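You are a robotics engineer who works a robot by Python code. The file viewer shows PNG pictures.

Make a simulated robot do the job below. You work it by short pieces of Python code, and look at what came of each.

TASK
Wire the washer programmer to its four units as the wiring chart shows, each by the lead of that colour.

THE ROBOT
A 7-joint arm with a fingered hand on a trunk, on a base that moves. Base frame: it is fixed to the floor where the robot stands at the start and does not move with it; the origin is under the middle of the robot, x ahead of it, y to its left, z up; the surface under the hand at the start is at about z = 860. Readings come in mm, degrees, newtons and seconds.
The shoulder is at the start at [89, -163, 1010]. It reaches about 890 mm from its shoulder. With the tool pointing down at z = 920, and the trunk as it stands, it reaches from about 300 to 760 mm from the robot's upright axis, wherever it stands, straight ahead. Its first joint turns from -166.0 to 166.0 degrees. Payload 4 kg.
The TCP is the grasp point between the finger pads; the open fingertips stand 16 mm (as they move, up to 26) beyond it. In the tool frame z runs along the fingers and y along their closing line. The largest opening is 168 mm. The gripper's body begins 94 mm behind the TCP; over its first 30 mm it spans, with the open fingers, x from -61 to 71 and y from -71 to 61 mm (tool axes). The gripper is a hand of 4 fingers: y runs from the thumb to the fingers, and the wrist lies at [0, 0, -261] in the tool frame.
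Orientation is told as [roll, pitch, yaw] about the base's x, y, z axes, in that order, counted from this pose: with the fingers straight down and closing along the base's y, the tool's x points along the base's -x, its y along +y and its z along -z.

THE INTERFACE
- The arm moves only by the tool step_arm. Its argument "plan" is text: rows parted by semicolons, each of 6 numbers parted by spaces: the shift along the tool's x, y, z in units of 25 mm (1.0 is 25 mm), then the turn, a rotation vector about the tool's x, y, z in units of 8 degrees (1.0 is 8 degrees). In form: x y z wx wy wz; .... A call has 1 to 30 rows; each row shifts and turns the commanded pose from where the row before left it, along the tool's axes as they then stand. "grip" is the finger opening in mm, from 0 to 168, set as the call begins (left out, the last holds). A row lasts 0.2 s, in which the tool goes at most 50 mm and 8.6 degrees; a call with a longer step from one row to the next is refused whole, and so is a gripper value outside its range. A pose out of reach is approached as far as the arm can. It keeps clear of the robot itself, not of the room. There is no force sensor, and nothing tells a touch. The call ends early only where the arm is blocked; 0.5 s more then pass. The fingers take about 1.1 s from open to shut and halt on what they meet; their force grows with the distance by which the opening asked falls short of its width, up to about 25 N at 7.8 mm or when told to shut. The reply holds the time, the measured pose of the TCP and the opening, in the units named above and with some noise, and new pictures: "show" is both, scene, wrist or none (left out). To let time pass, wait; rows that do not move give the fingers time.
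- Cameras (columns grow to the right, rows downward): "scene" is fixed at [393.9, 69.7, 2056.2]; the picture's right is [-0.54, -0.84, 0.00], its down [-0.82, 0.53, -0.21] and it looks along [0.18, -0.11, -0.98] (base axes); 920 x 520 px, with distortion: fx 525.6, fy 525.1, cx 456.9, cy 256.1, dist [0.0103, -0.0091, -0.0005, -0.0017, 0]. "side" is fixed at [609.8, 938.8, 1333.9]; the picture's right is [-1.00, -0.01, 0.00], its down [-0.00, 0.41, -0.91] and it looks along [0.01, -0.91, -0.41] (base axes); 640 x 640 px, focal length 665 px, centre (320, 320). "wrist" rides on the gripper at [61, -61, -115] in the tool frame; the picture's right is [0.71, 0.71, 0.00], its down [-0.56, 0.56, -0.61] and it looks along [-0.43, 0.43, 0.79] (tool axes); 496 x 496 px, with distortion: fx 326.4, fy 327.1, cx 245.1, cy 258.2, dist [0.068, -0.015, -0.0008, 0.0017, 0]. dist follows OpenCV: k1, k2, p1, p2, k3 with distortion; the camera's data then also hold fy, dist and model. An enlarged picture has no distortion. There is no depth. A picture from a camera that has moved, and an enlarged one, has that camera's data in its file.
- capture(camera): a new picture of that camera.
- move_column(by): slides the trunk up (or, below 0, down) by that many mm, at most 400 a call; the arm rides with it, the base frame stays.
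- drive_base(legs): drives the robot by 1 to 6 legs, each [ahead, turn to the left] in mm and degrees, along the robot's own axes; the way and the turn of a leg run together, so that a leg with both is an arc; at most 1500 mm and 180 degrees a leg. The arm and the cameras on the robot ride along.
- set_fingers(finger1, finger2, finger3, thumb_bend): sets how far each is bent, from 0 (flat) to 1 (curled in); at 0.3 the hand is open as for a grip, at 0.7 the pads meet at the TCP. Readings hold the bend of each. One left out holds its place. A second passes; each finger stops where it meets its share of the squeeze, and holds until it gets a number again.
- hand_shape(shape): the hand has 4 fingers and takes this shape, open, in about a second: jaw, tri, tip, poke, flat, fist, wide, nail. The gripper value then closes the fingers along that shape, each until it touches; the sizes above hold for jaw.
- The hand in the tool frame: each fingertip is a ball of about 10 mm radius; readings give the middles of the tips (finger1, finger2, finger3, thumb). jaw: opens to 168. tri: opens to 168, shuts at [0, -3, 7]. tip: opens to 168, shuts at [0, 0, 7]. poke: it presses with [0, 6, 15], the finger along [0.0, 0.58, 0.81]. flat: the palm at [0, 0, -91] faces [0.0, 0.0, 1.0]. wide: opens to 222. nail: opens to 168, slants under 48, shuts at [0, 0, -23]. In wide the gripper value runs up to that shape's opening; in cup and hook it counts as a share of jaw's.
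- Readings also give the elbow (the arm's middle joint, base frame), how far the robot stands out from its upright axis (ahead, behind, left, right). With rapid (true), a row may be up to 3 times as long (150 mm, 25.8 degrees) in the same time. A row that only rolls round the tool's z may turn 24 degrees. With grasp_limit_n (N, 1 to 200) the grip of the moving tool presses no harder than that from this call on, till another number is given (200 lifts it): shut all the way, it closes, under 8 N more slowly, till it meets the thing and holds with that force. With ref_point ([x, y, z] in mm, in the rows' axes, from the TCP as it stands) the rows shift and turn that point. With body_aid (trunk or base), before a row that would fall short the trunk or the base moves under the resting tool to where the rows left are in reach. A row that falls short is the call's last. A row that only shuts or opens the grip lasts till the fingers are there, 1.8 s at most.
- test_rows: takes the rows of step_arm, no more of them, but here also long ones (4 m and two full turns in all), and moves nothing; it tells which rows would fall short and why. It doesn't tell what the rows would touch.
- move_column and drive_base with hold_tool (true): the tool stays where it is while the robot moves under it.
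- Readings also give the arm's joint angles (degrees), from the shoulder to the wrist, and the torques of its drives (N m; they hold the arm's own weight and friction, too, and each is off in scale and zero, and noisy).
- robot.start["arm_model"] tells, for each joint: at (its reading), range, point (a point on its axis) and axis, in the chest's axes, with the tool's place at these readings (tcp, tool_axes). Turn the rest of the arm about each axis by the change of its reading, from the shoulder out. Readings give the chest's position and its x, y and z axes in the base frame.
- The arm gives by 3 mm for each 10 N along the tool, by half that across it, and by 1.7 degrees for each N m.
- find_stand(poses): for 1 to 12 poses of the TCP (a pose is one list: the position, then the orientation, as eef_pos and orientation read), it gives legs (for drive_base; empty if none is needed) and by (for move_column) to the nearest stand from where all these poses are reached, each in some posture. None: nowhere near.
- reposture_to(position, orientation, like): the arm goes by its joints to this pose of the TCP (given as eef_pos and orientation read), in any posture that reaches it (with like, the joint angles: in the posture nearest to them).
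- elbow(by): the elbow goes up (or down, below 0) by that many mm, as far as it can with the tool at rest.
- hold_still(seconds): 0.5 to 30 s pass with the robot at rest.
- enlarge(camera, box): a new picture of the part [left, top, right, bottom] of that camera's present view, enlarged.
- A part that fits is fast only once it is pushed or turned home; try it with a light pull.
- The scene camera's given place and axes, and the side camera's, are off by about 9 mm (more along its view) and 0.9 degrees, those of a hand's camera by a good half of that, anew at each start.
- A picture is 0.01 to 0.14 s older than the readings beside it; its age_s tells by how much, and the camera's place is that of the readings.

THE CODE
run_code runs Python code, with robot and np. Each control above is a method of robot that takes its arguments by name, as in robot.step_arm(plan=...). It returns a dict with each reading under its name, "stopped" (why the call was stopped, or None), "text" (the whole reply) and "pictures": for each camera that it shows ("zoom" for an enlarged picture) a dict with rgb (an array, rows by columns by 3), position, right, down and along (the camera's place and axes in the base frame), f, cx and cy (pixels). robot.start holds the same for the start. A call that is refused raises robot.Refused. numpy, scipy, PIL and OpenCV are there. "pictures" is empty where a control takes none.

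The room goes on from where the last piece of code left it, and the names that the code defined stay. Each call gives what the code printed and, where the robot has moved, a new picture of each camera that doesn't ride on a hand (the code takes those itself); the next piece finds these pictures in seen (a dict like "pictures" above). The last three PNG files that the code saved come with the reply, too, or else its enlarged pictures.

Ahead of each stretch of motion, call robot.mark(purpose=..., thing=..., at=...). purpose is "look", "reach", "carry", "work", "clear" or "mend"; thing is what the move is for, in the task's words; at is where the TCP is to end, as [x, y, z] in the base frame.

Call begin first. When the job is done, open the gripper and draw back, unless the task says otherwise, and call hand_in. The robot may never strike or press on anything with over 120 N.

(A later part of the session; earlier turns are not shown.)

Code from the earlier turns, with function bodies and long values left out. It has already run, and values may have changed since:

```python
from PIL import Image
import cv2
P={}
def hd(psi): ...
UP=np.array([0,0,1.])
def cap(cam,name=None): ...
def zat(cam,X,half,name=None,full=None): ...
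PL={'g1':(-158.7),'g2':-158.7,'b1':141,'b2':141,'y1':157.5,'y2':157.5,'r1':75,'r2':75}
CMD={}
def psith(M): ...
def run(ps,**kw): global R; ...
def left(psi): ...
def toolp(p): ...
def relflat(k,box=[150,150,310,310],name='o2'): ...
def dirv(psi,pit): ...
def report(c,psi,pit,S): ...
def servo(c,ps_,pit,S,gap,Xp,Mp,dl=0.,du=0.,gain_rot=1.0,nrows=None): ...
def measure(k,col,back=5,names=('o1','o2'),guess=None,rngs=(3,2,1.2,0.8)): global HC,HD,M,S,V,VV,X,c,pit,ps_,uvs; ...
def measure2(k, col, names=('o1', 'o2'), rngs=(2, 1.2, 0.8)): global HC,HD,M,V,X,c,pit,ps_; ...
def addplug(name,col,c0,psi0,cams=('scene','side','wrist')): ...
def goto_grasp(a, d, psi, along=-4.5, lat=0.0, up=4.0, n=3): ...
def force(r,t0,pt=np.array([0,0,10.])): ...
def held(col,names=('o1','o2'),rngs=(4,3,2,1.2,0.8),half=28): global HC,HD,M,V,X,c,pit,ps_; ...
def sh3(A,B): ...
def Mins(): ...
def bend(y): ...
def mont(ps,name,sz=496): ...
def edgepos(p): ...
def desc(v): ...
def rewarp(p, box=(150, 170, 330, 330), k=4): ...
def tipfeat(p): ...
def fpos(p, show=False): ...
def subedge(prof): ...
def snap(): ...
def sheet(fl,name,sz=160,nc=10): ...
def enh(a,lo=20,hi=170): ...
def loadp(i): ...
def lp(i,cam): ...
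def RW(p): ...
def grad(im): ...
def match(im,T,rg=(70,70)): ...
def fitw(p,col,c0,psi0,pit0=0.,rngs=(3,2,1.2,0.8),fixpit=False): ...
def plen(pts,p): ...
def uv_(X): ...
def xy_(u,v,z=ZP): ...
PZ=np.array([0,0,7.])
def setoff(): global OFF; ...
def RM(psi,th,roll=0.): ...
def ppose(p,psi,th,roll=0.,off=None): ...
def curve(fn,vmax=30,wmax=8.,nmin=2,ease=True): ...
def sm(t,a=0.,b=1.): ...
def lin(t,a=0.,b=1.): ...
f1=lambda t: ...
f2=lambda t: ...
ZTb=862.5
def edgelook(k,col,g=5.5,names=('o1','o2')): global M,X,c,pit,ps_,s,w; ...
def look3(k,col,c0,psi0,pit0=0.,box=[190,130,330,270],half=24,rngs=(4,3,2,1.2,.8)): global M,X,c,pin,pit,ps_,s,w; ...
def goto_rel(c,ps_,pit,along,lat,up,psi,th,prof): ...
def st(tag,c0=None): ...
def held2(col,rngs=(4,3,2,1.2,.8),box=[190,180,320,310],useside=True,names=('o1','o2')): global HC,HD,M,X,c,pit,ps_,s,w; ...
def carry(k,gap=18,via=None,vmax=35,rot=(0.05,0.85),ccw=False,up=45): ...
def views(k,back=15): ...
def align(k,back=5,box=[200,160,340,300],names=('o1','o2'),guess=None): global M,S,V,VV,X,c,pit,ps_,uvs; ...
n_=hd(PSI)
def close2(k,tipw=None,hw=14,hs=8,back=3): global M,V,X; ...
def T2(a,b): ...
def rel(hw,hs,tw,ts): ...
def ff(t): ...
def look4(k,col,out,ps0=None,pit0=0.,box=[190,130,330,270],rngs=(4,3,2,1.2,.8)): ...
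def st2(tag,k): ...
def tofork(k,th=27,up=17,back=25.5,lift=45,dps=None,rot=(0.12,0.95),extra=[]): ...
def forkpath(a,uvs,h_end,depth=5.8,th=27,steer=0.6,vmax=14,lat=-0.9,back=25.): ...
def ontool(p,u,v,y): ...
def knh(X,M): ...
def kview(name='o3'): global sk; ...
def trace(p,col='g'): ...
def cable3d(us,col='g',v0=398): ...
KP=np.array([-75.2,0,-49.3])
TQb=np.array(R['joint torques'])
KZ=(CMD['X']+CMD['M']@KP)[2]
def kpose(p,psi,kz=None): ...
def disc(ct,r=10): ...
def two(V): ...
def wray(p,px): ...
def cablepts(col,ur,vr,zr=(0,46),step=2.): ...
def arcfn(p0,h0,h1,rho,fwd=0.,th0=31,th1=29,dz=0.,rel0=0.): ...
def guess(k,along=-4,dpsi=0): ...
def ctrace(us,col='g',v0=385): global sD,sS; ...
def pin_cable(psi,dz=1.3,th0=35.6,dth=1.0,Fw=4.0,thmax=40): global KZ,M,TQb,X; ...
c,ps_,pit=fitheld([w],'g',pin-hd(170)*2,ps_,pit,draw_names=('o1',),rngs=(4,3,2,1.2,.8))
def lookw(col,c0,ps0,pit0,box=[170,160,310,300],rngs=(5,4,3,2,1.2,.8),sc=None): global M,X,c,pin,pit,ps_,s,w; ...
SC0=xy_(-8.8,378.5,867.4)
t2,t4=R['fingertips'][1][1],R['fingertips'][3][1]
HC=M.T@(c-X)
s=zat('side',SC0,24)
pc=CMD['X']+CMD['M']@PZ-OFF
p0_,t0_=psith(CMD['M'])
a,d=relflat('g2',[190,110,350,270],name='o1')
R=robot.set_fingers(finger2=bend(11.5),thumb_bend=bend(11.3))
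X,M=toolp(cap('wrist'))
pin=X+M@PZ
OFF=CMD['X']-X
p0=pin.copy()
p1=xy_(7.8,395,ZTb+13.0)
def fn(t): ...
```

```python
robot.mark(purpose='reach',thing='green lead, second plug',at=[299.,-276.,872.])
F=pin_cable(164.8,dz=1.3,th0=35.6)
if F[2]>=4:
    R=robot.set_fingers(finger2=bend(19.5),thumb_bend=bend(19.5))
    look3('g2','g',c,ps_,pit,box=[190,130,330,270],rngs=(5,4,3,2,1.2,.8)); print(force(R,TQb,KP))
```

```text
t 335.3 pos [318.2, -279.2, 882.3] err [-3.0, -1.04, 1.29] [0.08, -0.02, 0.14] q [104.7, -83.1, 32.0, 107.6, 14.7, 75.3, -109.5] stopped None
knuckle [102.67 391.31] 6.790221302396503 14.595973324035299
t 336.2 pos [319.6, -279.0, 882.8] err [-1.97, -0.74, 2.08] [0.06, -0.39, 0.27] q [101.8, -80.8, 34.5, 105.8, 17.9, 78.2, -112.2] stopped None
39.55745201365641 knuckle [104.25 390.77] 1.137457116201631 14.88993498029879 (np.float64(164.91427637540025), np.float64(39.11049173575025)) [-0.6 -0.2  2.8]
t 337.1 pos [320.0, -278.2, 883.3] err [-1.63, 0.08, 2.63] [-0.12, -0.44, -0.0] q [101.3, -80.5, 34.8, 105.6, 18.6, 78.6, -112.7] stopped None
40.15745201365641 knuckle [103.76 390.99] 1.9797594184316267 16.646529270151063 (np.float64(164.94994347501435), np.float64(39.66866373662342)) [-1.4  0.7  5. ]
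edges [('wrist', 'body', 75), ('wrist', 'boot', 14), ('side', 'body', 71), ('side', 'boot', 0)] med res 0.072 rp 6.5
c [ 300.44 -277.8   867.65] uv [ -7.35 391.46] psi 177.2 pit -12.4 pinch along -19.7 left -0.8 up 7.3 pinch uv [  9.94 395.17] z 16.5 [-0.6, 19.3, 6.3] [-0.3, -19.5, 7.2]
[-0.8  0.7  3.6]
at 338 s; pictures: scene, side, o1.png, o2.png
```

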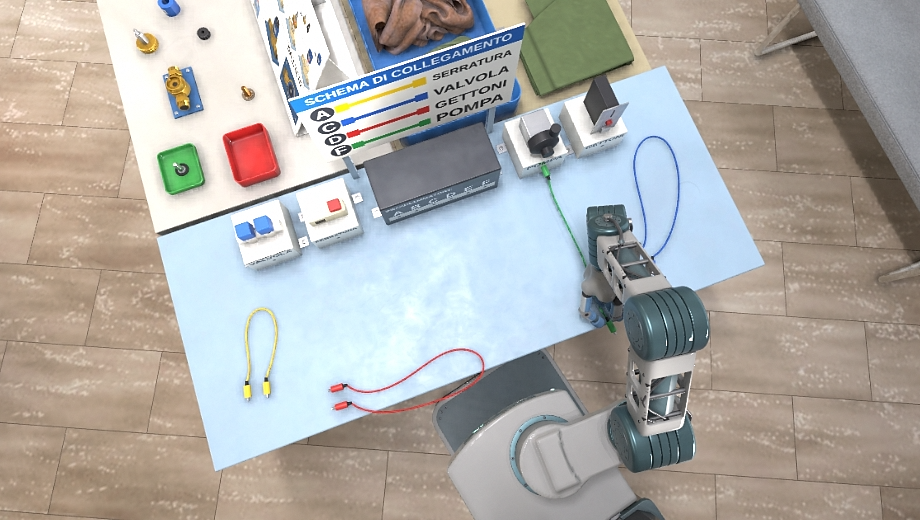

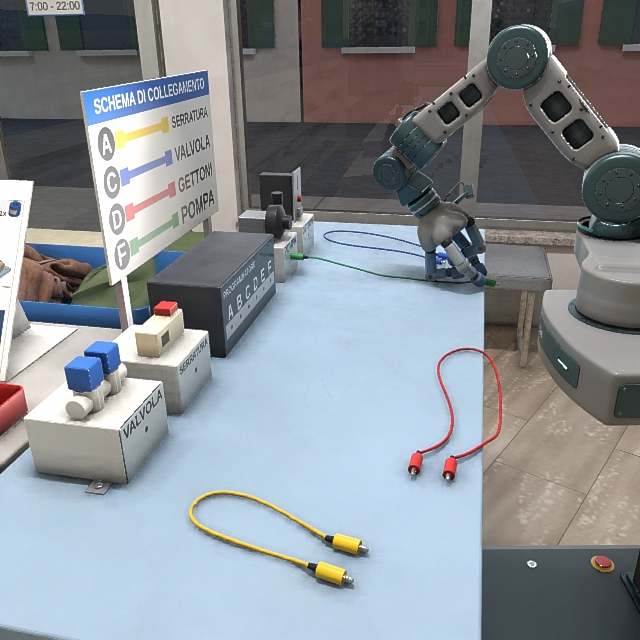

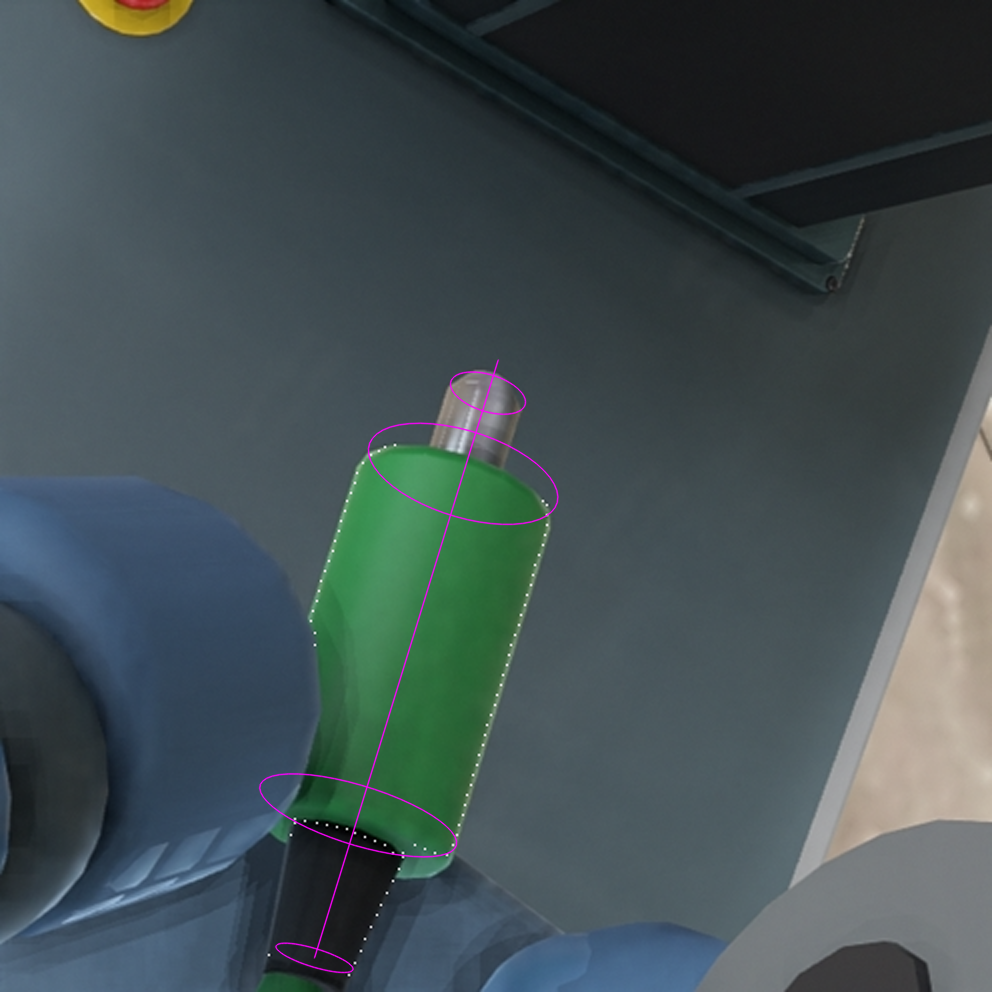

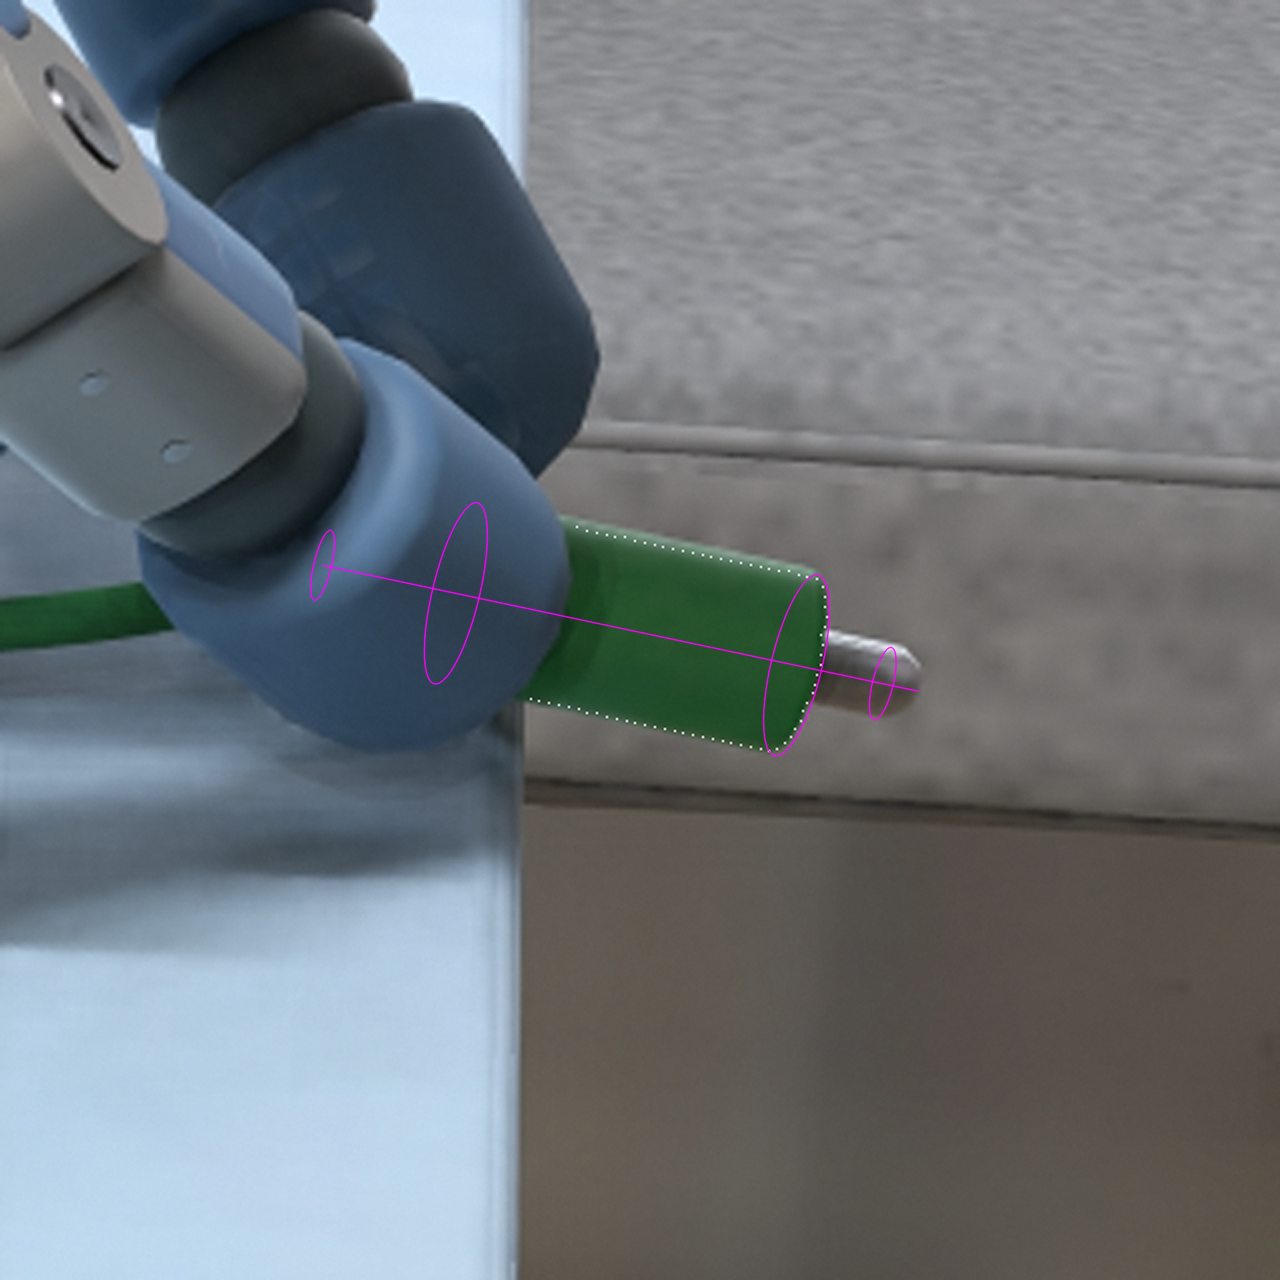

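```python
pc=CMD['X']+CMD['M']@PZ-OFF
dv=hd(167.55)*21.5+left(167.55)*6.0
def fn(t): return kpose(pc+dv*t-UP*4.5*sm(t,.5,1),164.8+4.4*t,KZ-0.2)
run(curve(fn,vmax=6))
SC0=xy_(-10,390,867)
lookw('g',xy_(-11,389,866),173,-13,sc=SC0); print(force(R,TQb,KP),psith(M),uv_(pin),pin[2]-ZTb)
```

```text
t 339.4 pos [299.5, -280.0, 879.1] err [0.33, -0.88, 2.73] [-0.18, -0.51, -0.14] q [108.6, -88.5, 33.6, 108.5, 19.7, 73.5, -116.1] stopped None
edges [('wrist', 'body', 107), ('wrist', 'boot', 20)] med res 0.06 rp 6.83
psi 179.6 pit -5.9 pinch along -2.2 left 3.0 up 11.2 [-0.3, 19.3, 6.9] [-0.3, -19.5, 7.2]
[ 2.6 -0.2  3.7] (np.float64(168.99223059030382), np.float64(36.85515755713919)) [ -9.82 389.41] 10.100919588914621
at 339 s; pictures: scene, side, o2.png, o1.png
```

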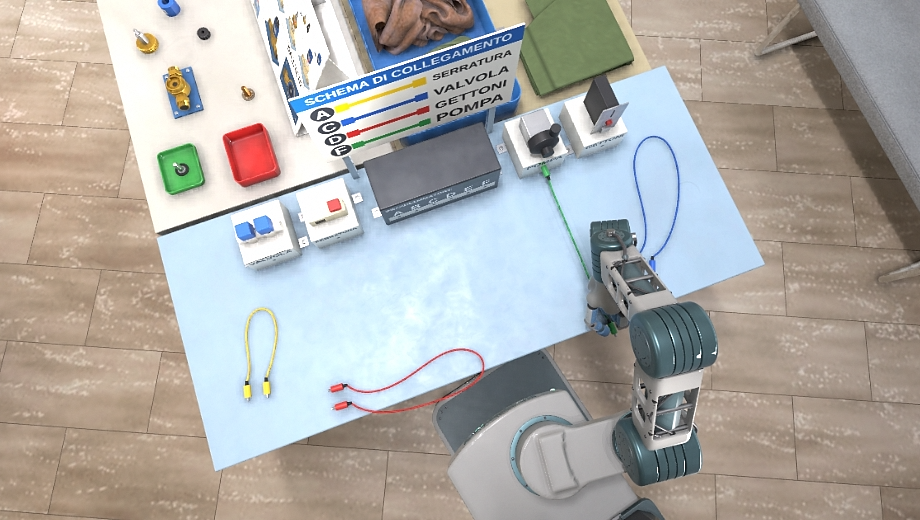

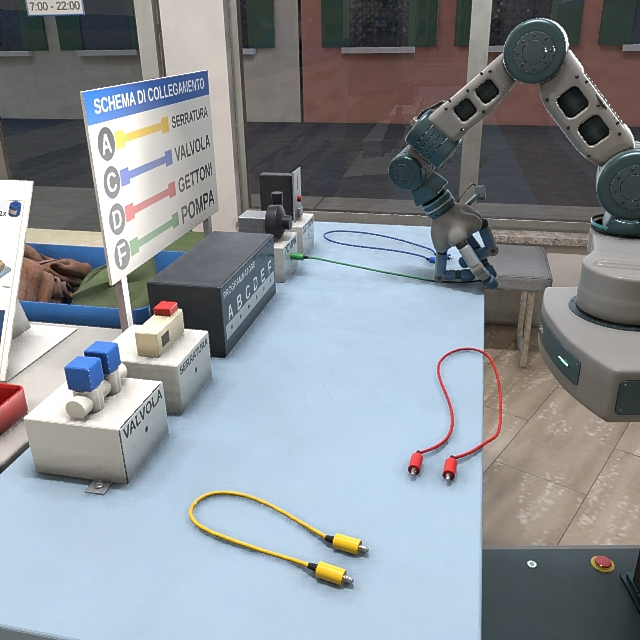

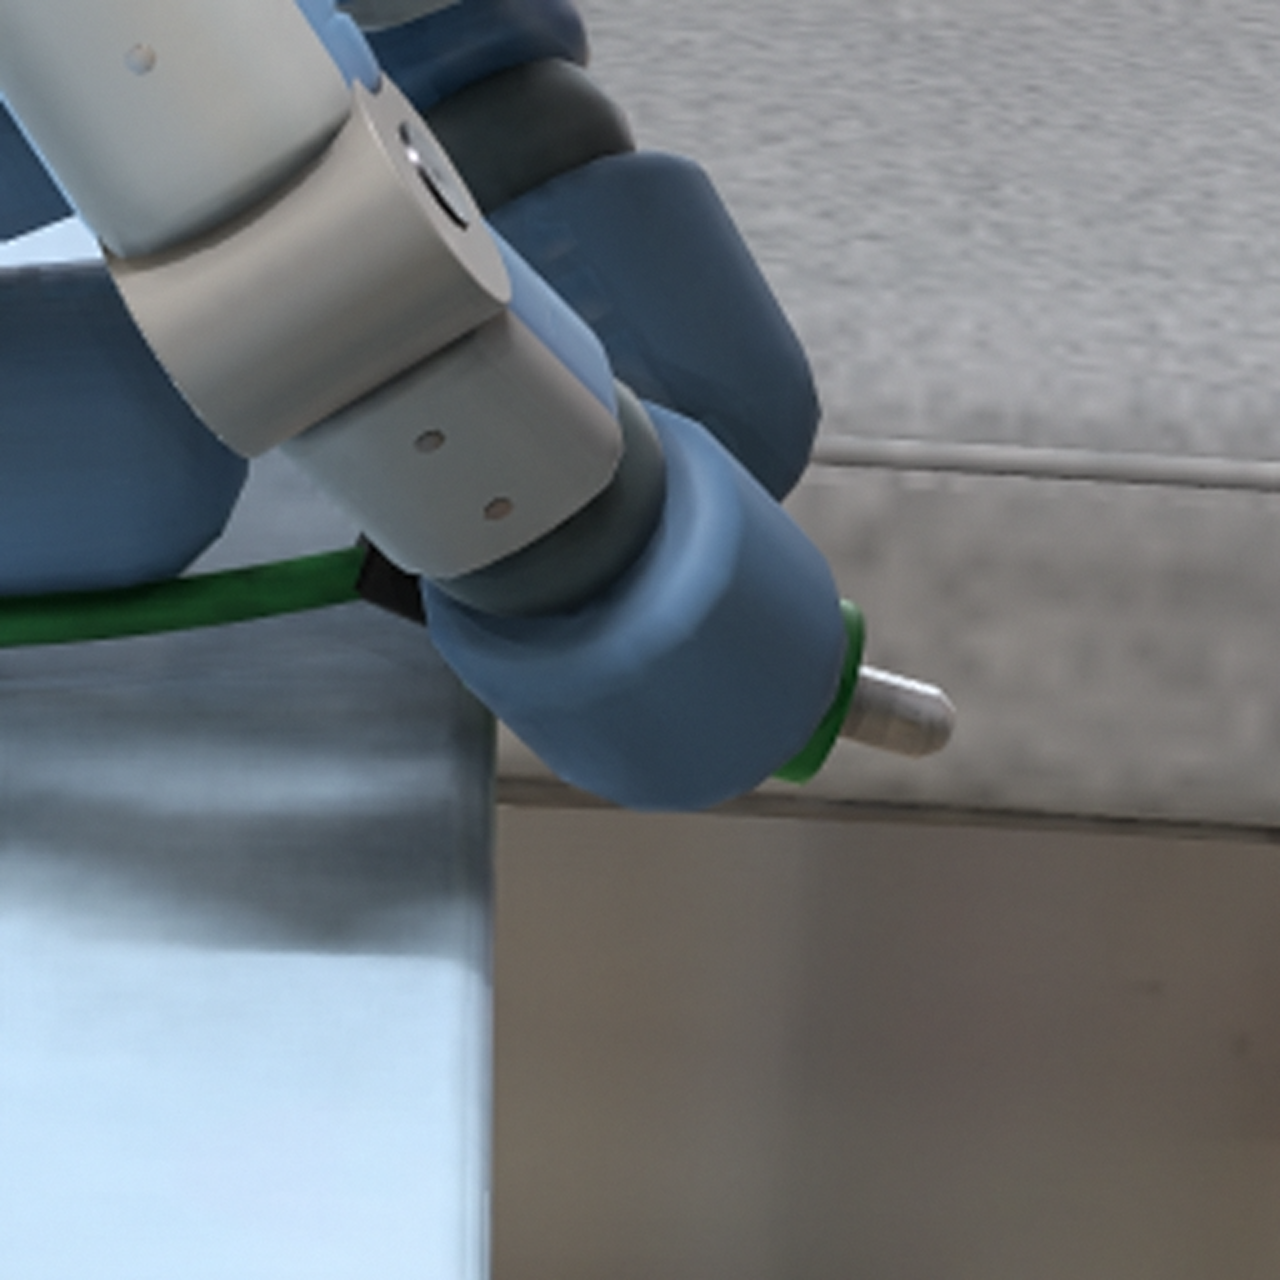

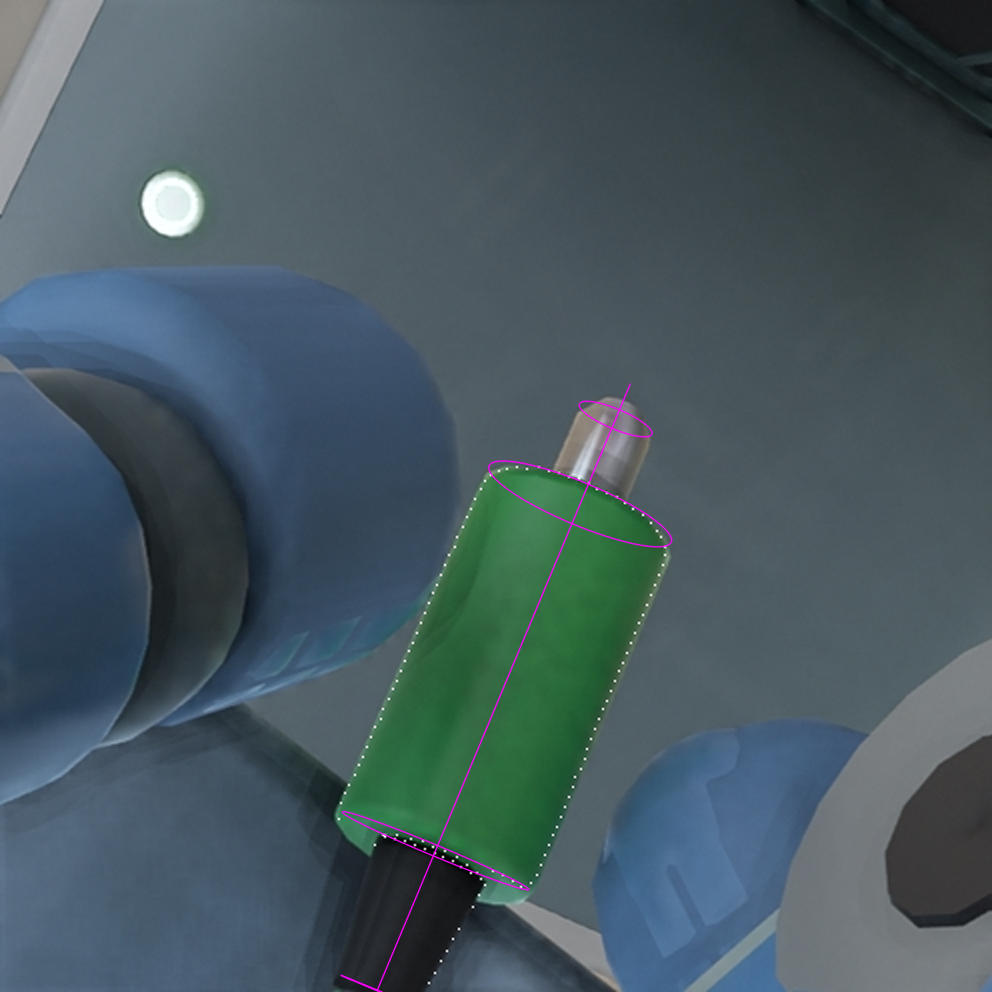

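```python
pc=CMD['X']+CMD['M']@PZ-OFF
dv=hd(170)*0.9+left(170)*0.3
def fn(t): return kpose(pc+dv*min(1,t*1.6)-UP*7.0*t,169.3,KZ+0.1)
run([fn(.35),fn(.75),fn(1)])
lookw('g',xy_(-11,389,866),175,-12,sc=SC0); print(force(R,TQb,KP),psith(M),uv_(pin),pin[2]-ZTb)
```

```text
t 340.6 pos [298.1, -280.8, 873.4] err [0.3, -1.63, 3.72] [-0.09, -0.47, -0.1] q [111.9, -90.7, 31.2, 111.0, 15.8, 69.2, -113.6] stopped None
edges [('wrist', 'body', 110), ('wrist', 'boot', 16)] med res 0.049 rp 6.74
psi 177.7 pit -9.1 pinch along 0.2 left 2.0 up 2.6 [-0.3, 19.3, 6.9] [-0.3, -19.5, 7.2]
[ 2.8 -0.5  1.3] (np.float64(169.21793935423514), np.float64(32.5610360536101)) [-11.28 388.32] 5.186679000051413
at 341 s; pictures: scene, side, o2.png, o1.png
```

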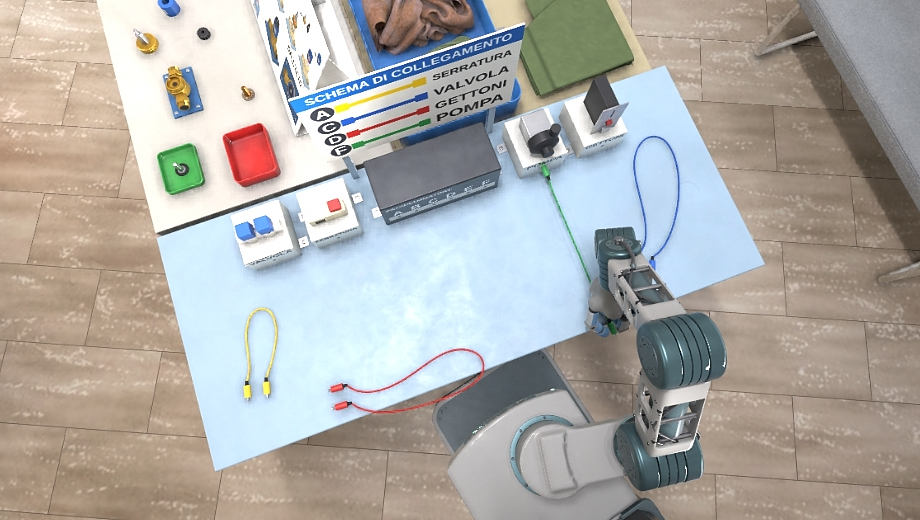

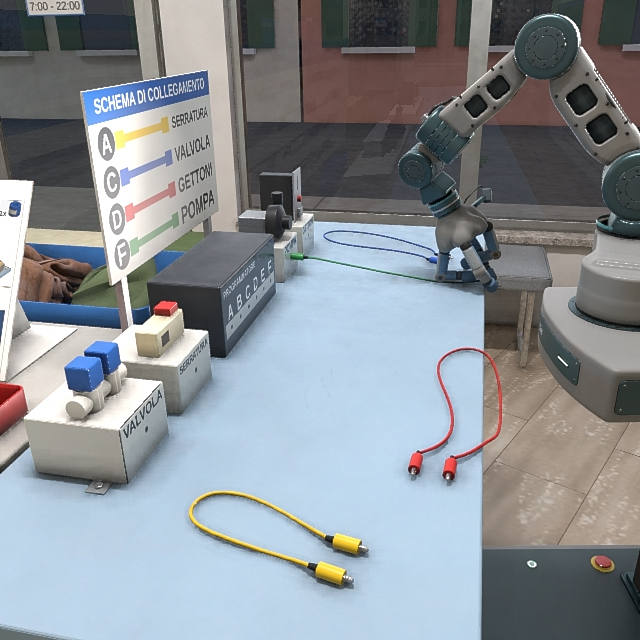

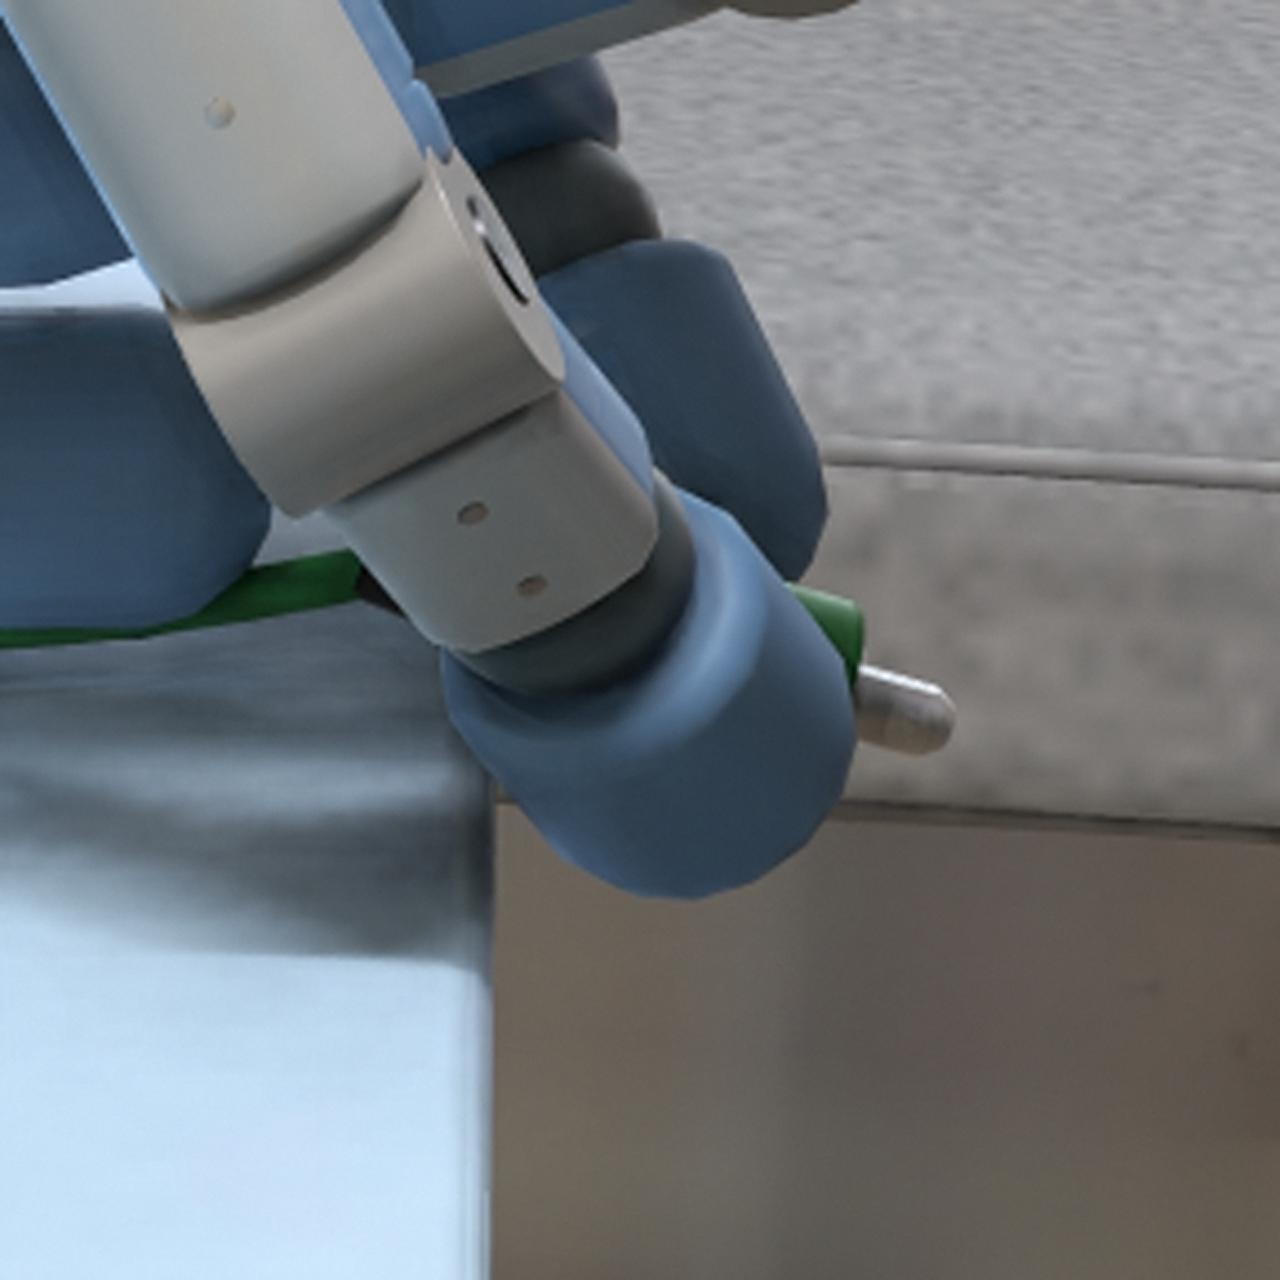

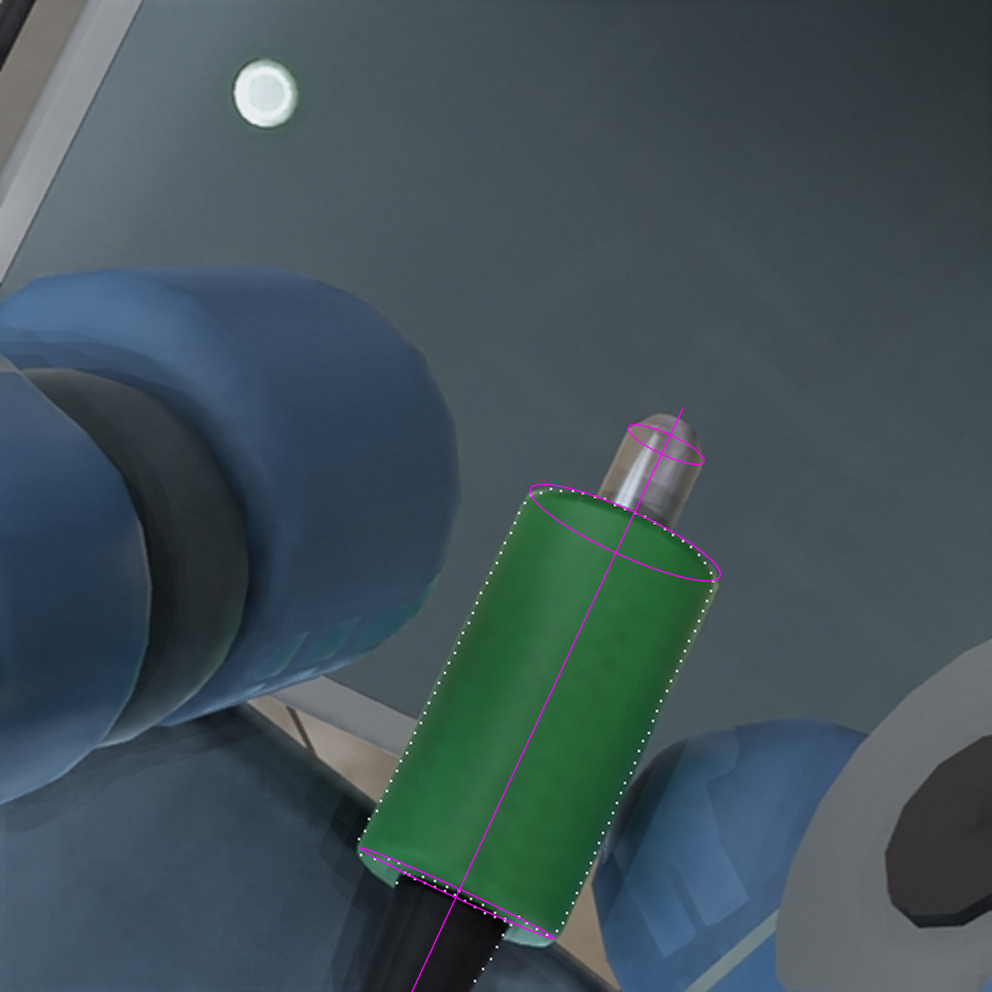

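```python
R=robot.set_fingers(finger2=0.72,thumb_bend=0.70); print(R['fingertips'],R['bend'])
t2,t4=R['fingertips'][1][1],R['fingertips'][3][1]; print('spread',t2-t4)
X,M=toolp(cap('wrist')); HC=M.T@(c-X); HD=M.T@dirv(178,-11); HC[1]=(t2+t4)/2
held2('g',rngs=(5,4,3,2,1.2,.8),box=[185,170,325,310],useside=False,names=('o1',))
s=zat('side',SC0,24); Image.fromarray(cv2.resize(s['rgb'],(1280,1280),interpolation=cv2.INTER_CUBIC)).save('o2.png')
```

```text
[[-24.2, 0.0, -52.8], [0.0, 20.3, 9.7], [-25.7, -0.3, -24.3], [0.1, -8.5, 7.1]] [1.0, 0.64, 0.7, 0.7]
spread 28.8
edges [('wrist', 'body', 80), ('wrist', 'boot', 18)] med res 0.054 rp 6.88
HC [-1.31  4.89  7.72] HD [ 0.69 -0.26  0.68] grip behind centre -1.1 depth 0.6 lat -1.3 yaw rel 15.0 tilt rel 44.6 c [ 297.69 -275.4   866.51] psi 184.5 pit -11.6
at 346 s; pictures: scene, side, o1.png, o2.png
```

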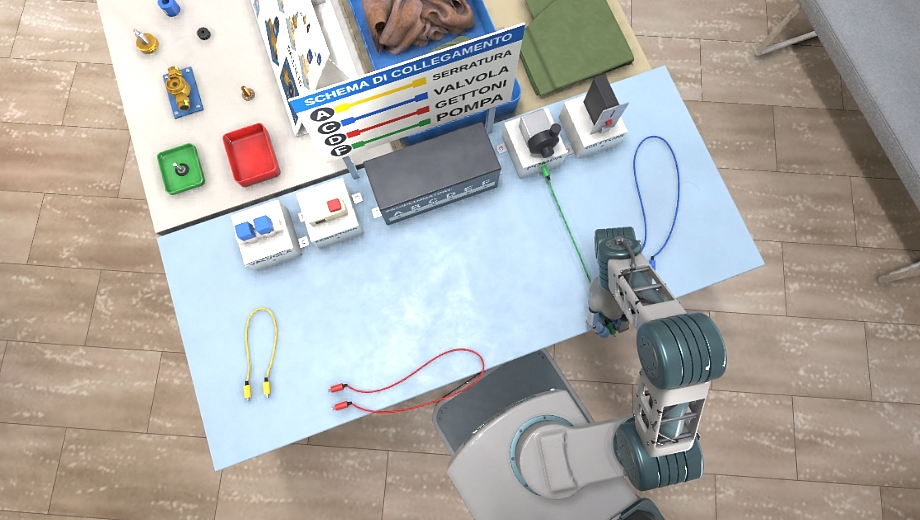

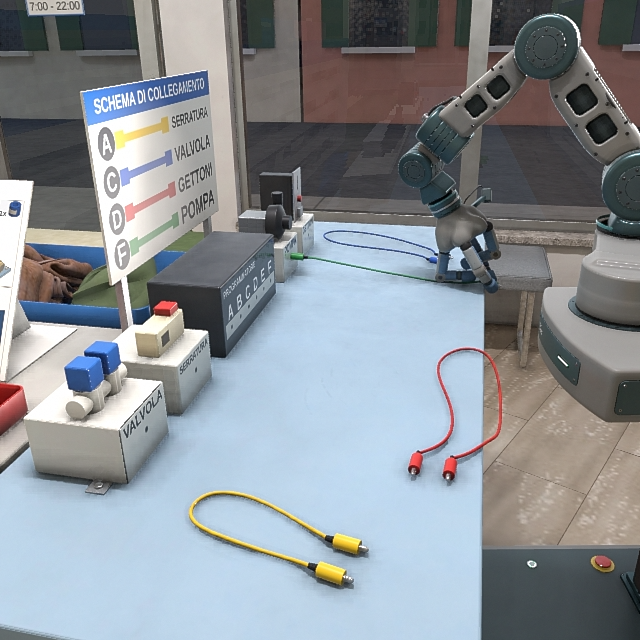

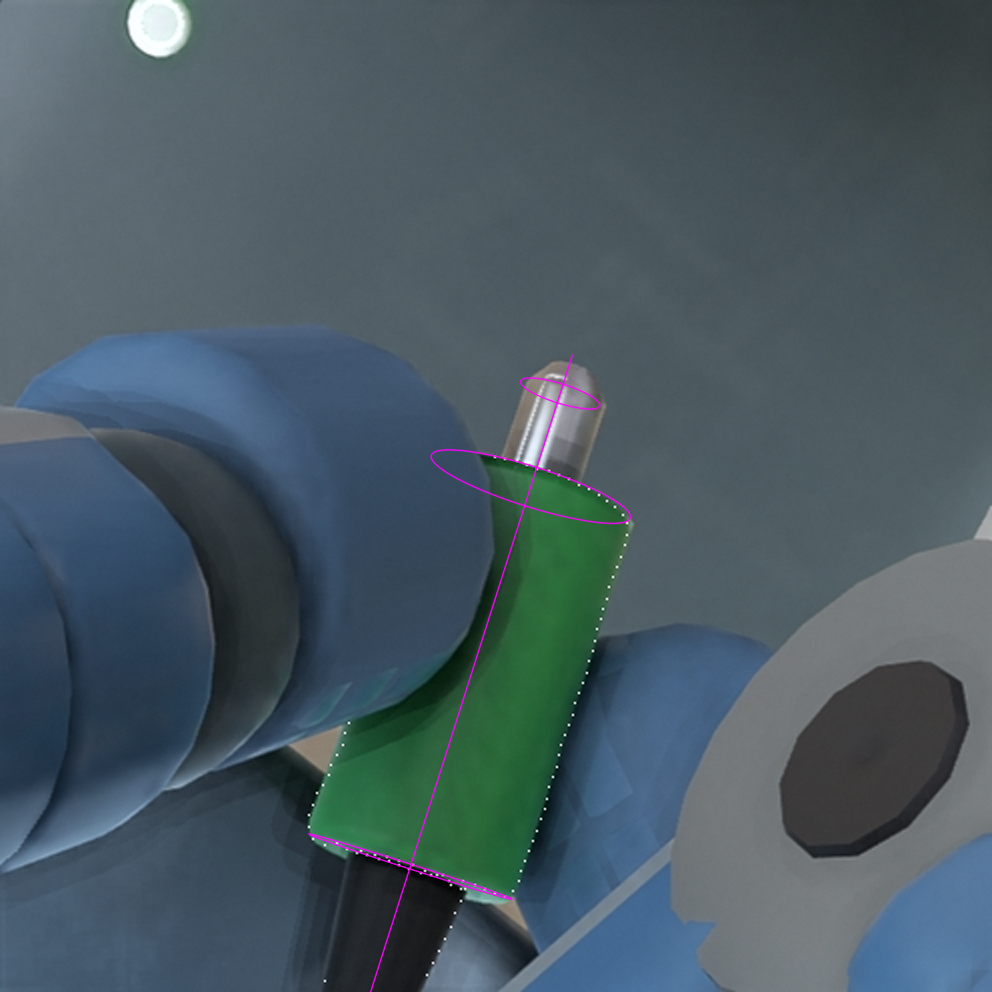

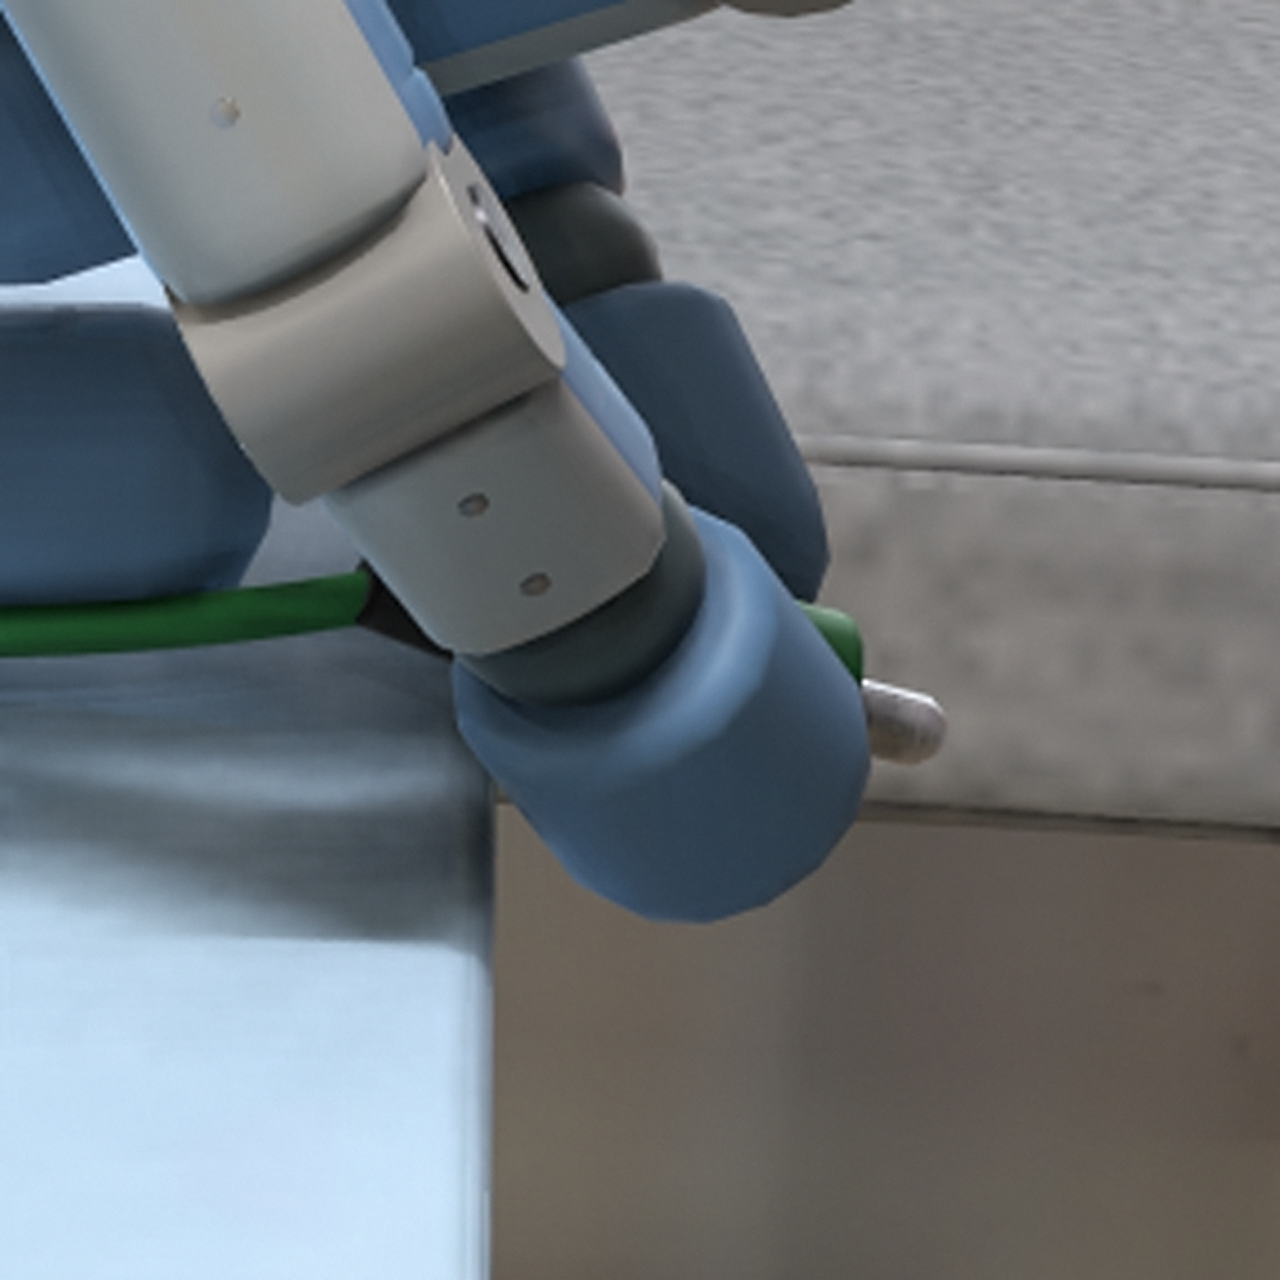

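```python
R=robot.set_fingers(thumb_bend=0.708); print(R['fingertips'],R['bend'])
held2('g',rngs=(4,3,2,1.2,.8),box=[185,170,325,310],useside=False,names=('o1',))
t2,t4=np.array(R['fingertips'][1]),np.array(R['fingertips'][3]); al=(HC-(t2+t4)/2)@HD
if t2[1]-t4[1]>23 and al>-4.5:
    X0=CMD['X'].copy(); M0=CMD['M']
    robot.mark(purpose='carry',thing='green lead, second plug',at=(X0+UP*26+n_*14).round().tolist())
    run([(X0+UP*5+n_*3,M0),(X0+UP*15+n_*8,M0),(X0+UP*26+n_*14,M0)]); print(R['fingertips'])
    held2('g',rngs=(4,3,2,1.2,.8),box=[185,170,325,310],useside=True,names=('o2','o3'))
```

```text
[[-24.2, 0.0, -52.8], [-0.5, 17.9, 9.6], [-25.7, -0.3, -24.3], [-0.7, -10.9, 6.8]] [1.0, 0.65, 0.7, 0.69]
edges [('wrist', 'body', 78), ('wrist', 'boot', 17)] med res 0.061 rp 6.9
HC [-1.75  5.24  7.17] HD [ 0.67 -0.28  0.68] grip behind centre -2.0 depth 0.0 lat 1.2 yaw rel 16.6 tilt rel 45.3 c [ 298.46 -275.2   866.62] psi -173.8 pit -12.2
t 351.9 pos [308.7, -282.2, 897.4] err [-2.77, -0.02, 1.72] [0.11, 0.1, -0.05] q [108.8, -88.5, 28.9, 109.1, 19.0, 74.1, -116.3] stopped None
[[-24.2, 0.0, -52.8], [-0.4, 21.3, 10.2], [-24.1, -0.3, -24.7], [0.0, -7.2, 4.9]]
edges [('wrist', 'body', 78), ('wrist', 'boot', 23), ('side', 'body', 1), ('side', 'boot', 12)] med res 0.07 rp 6.58
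HC [-0.64  5.01  5.15] HD [ 0.67 -0.3   0.68] grip behind centre -1.3 depth -1.0 lat -2.7 yaw rel 17.4 tilt rel 45.2 c [ 309.74 -277.33  891.95] psi -173.1 pit -11.4
at 352 s; pictures: scene, side, o1.png, o2.png, o3.png
```

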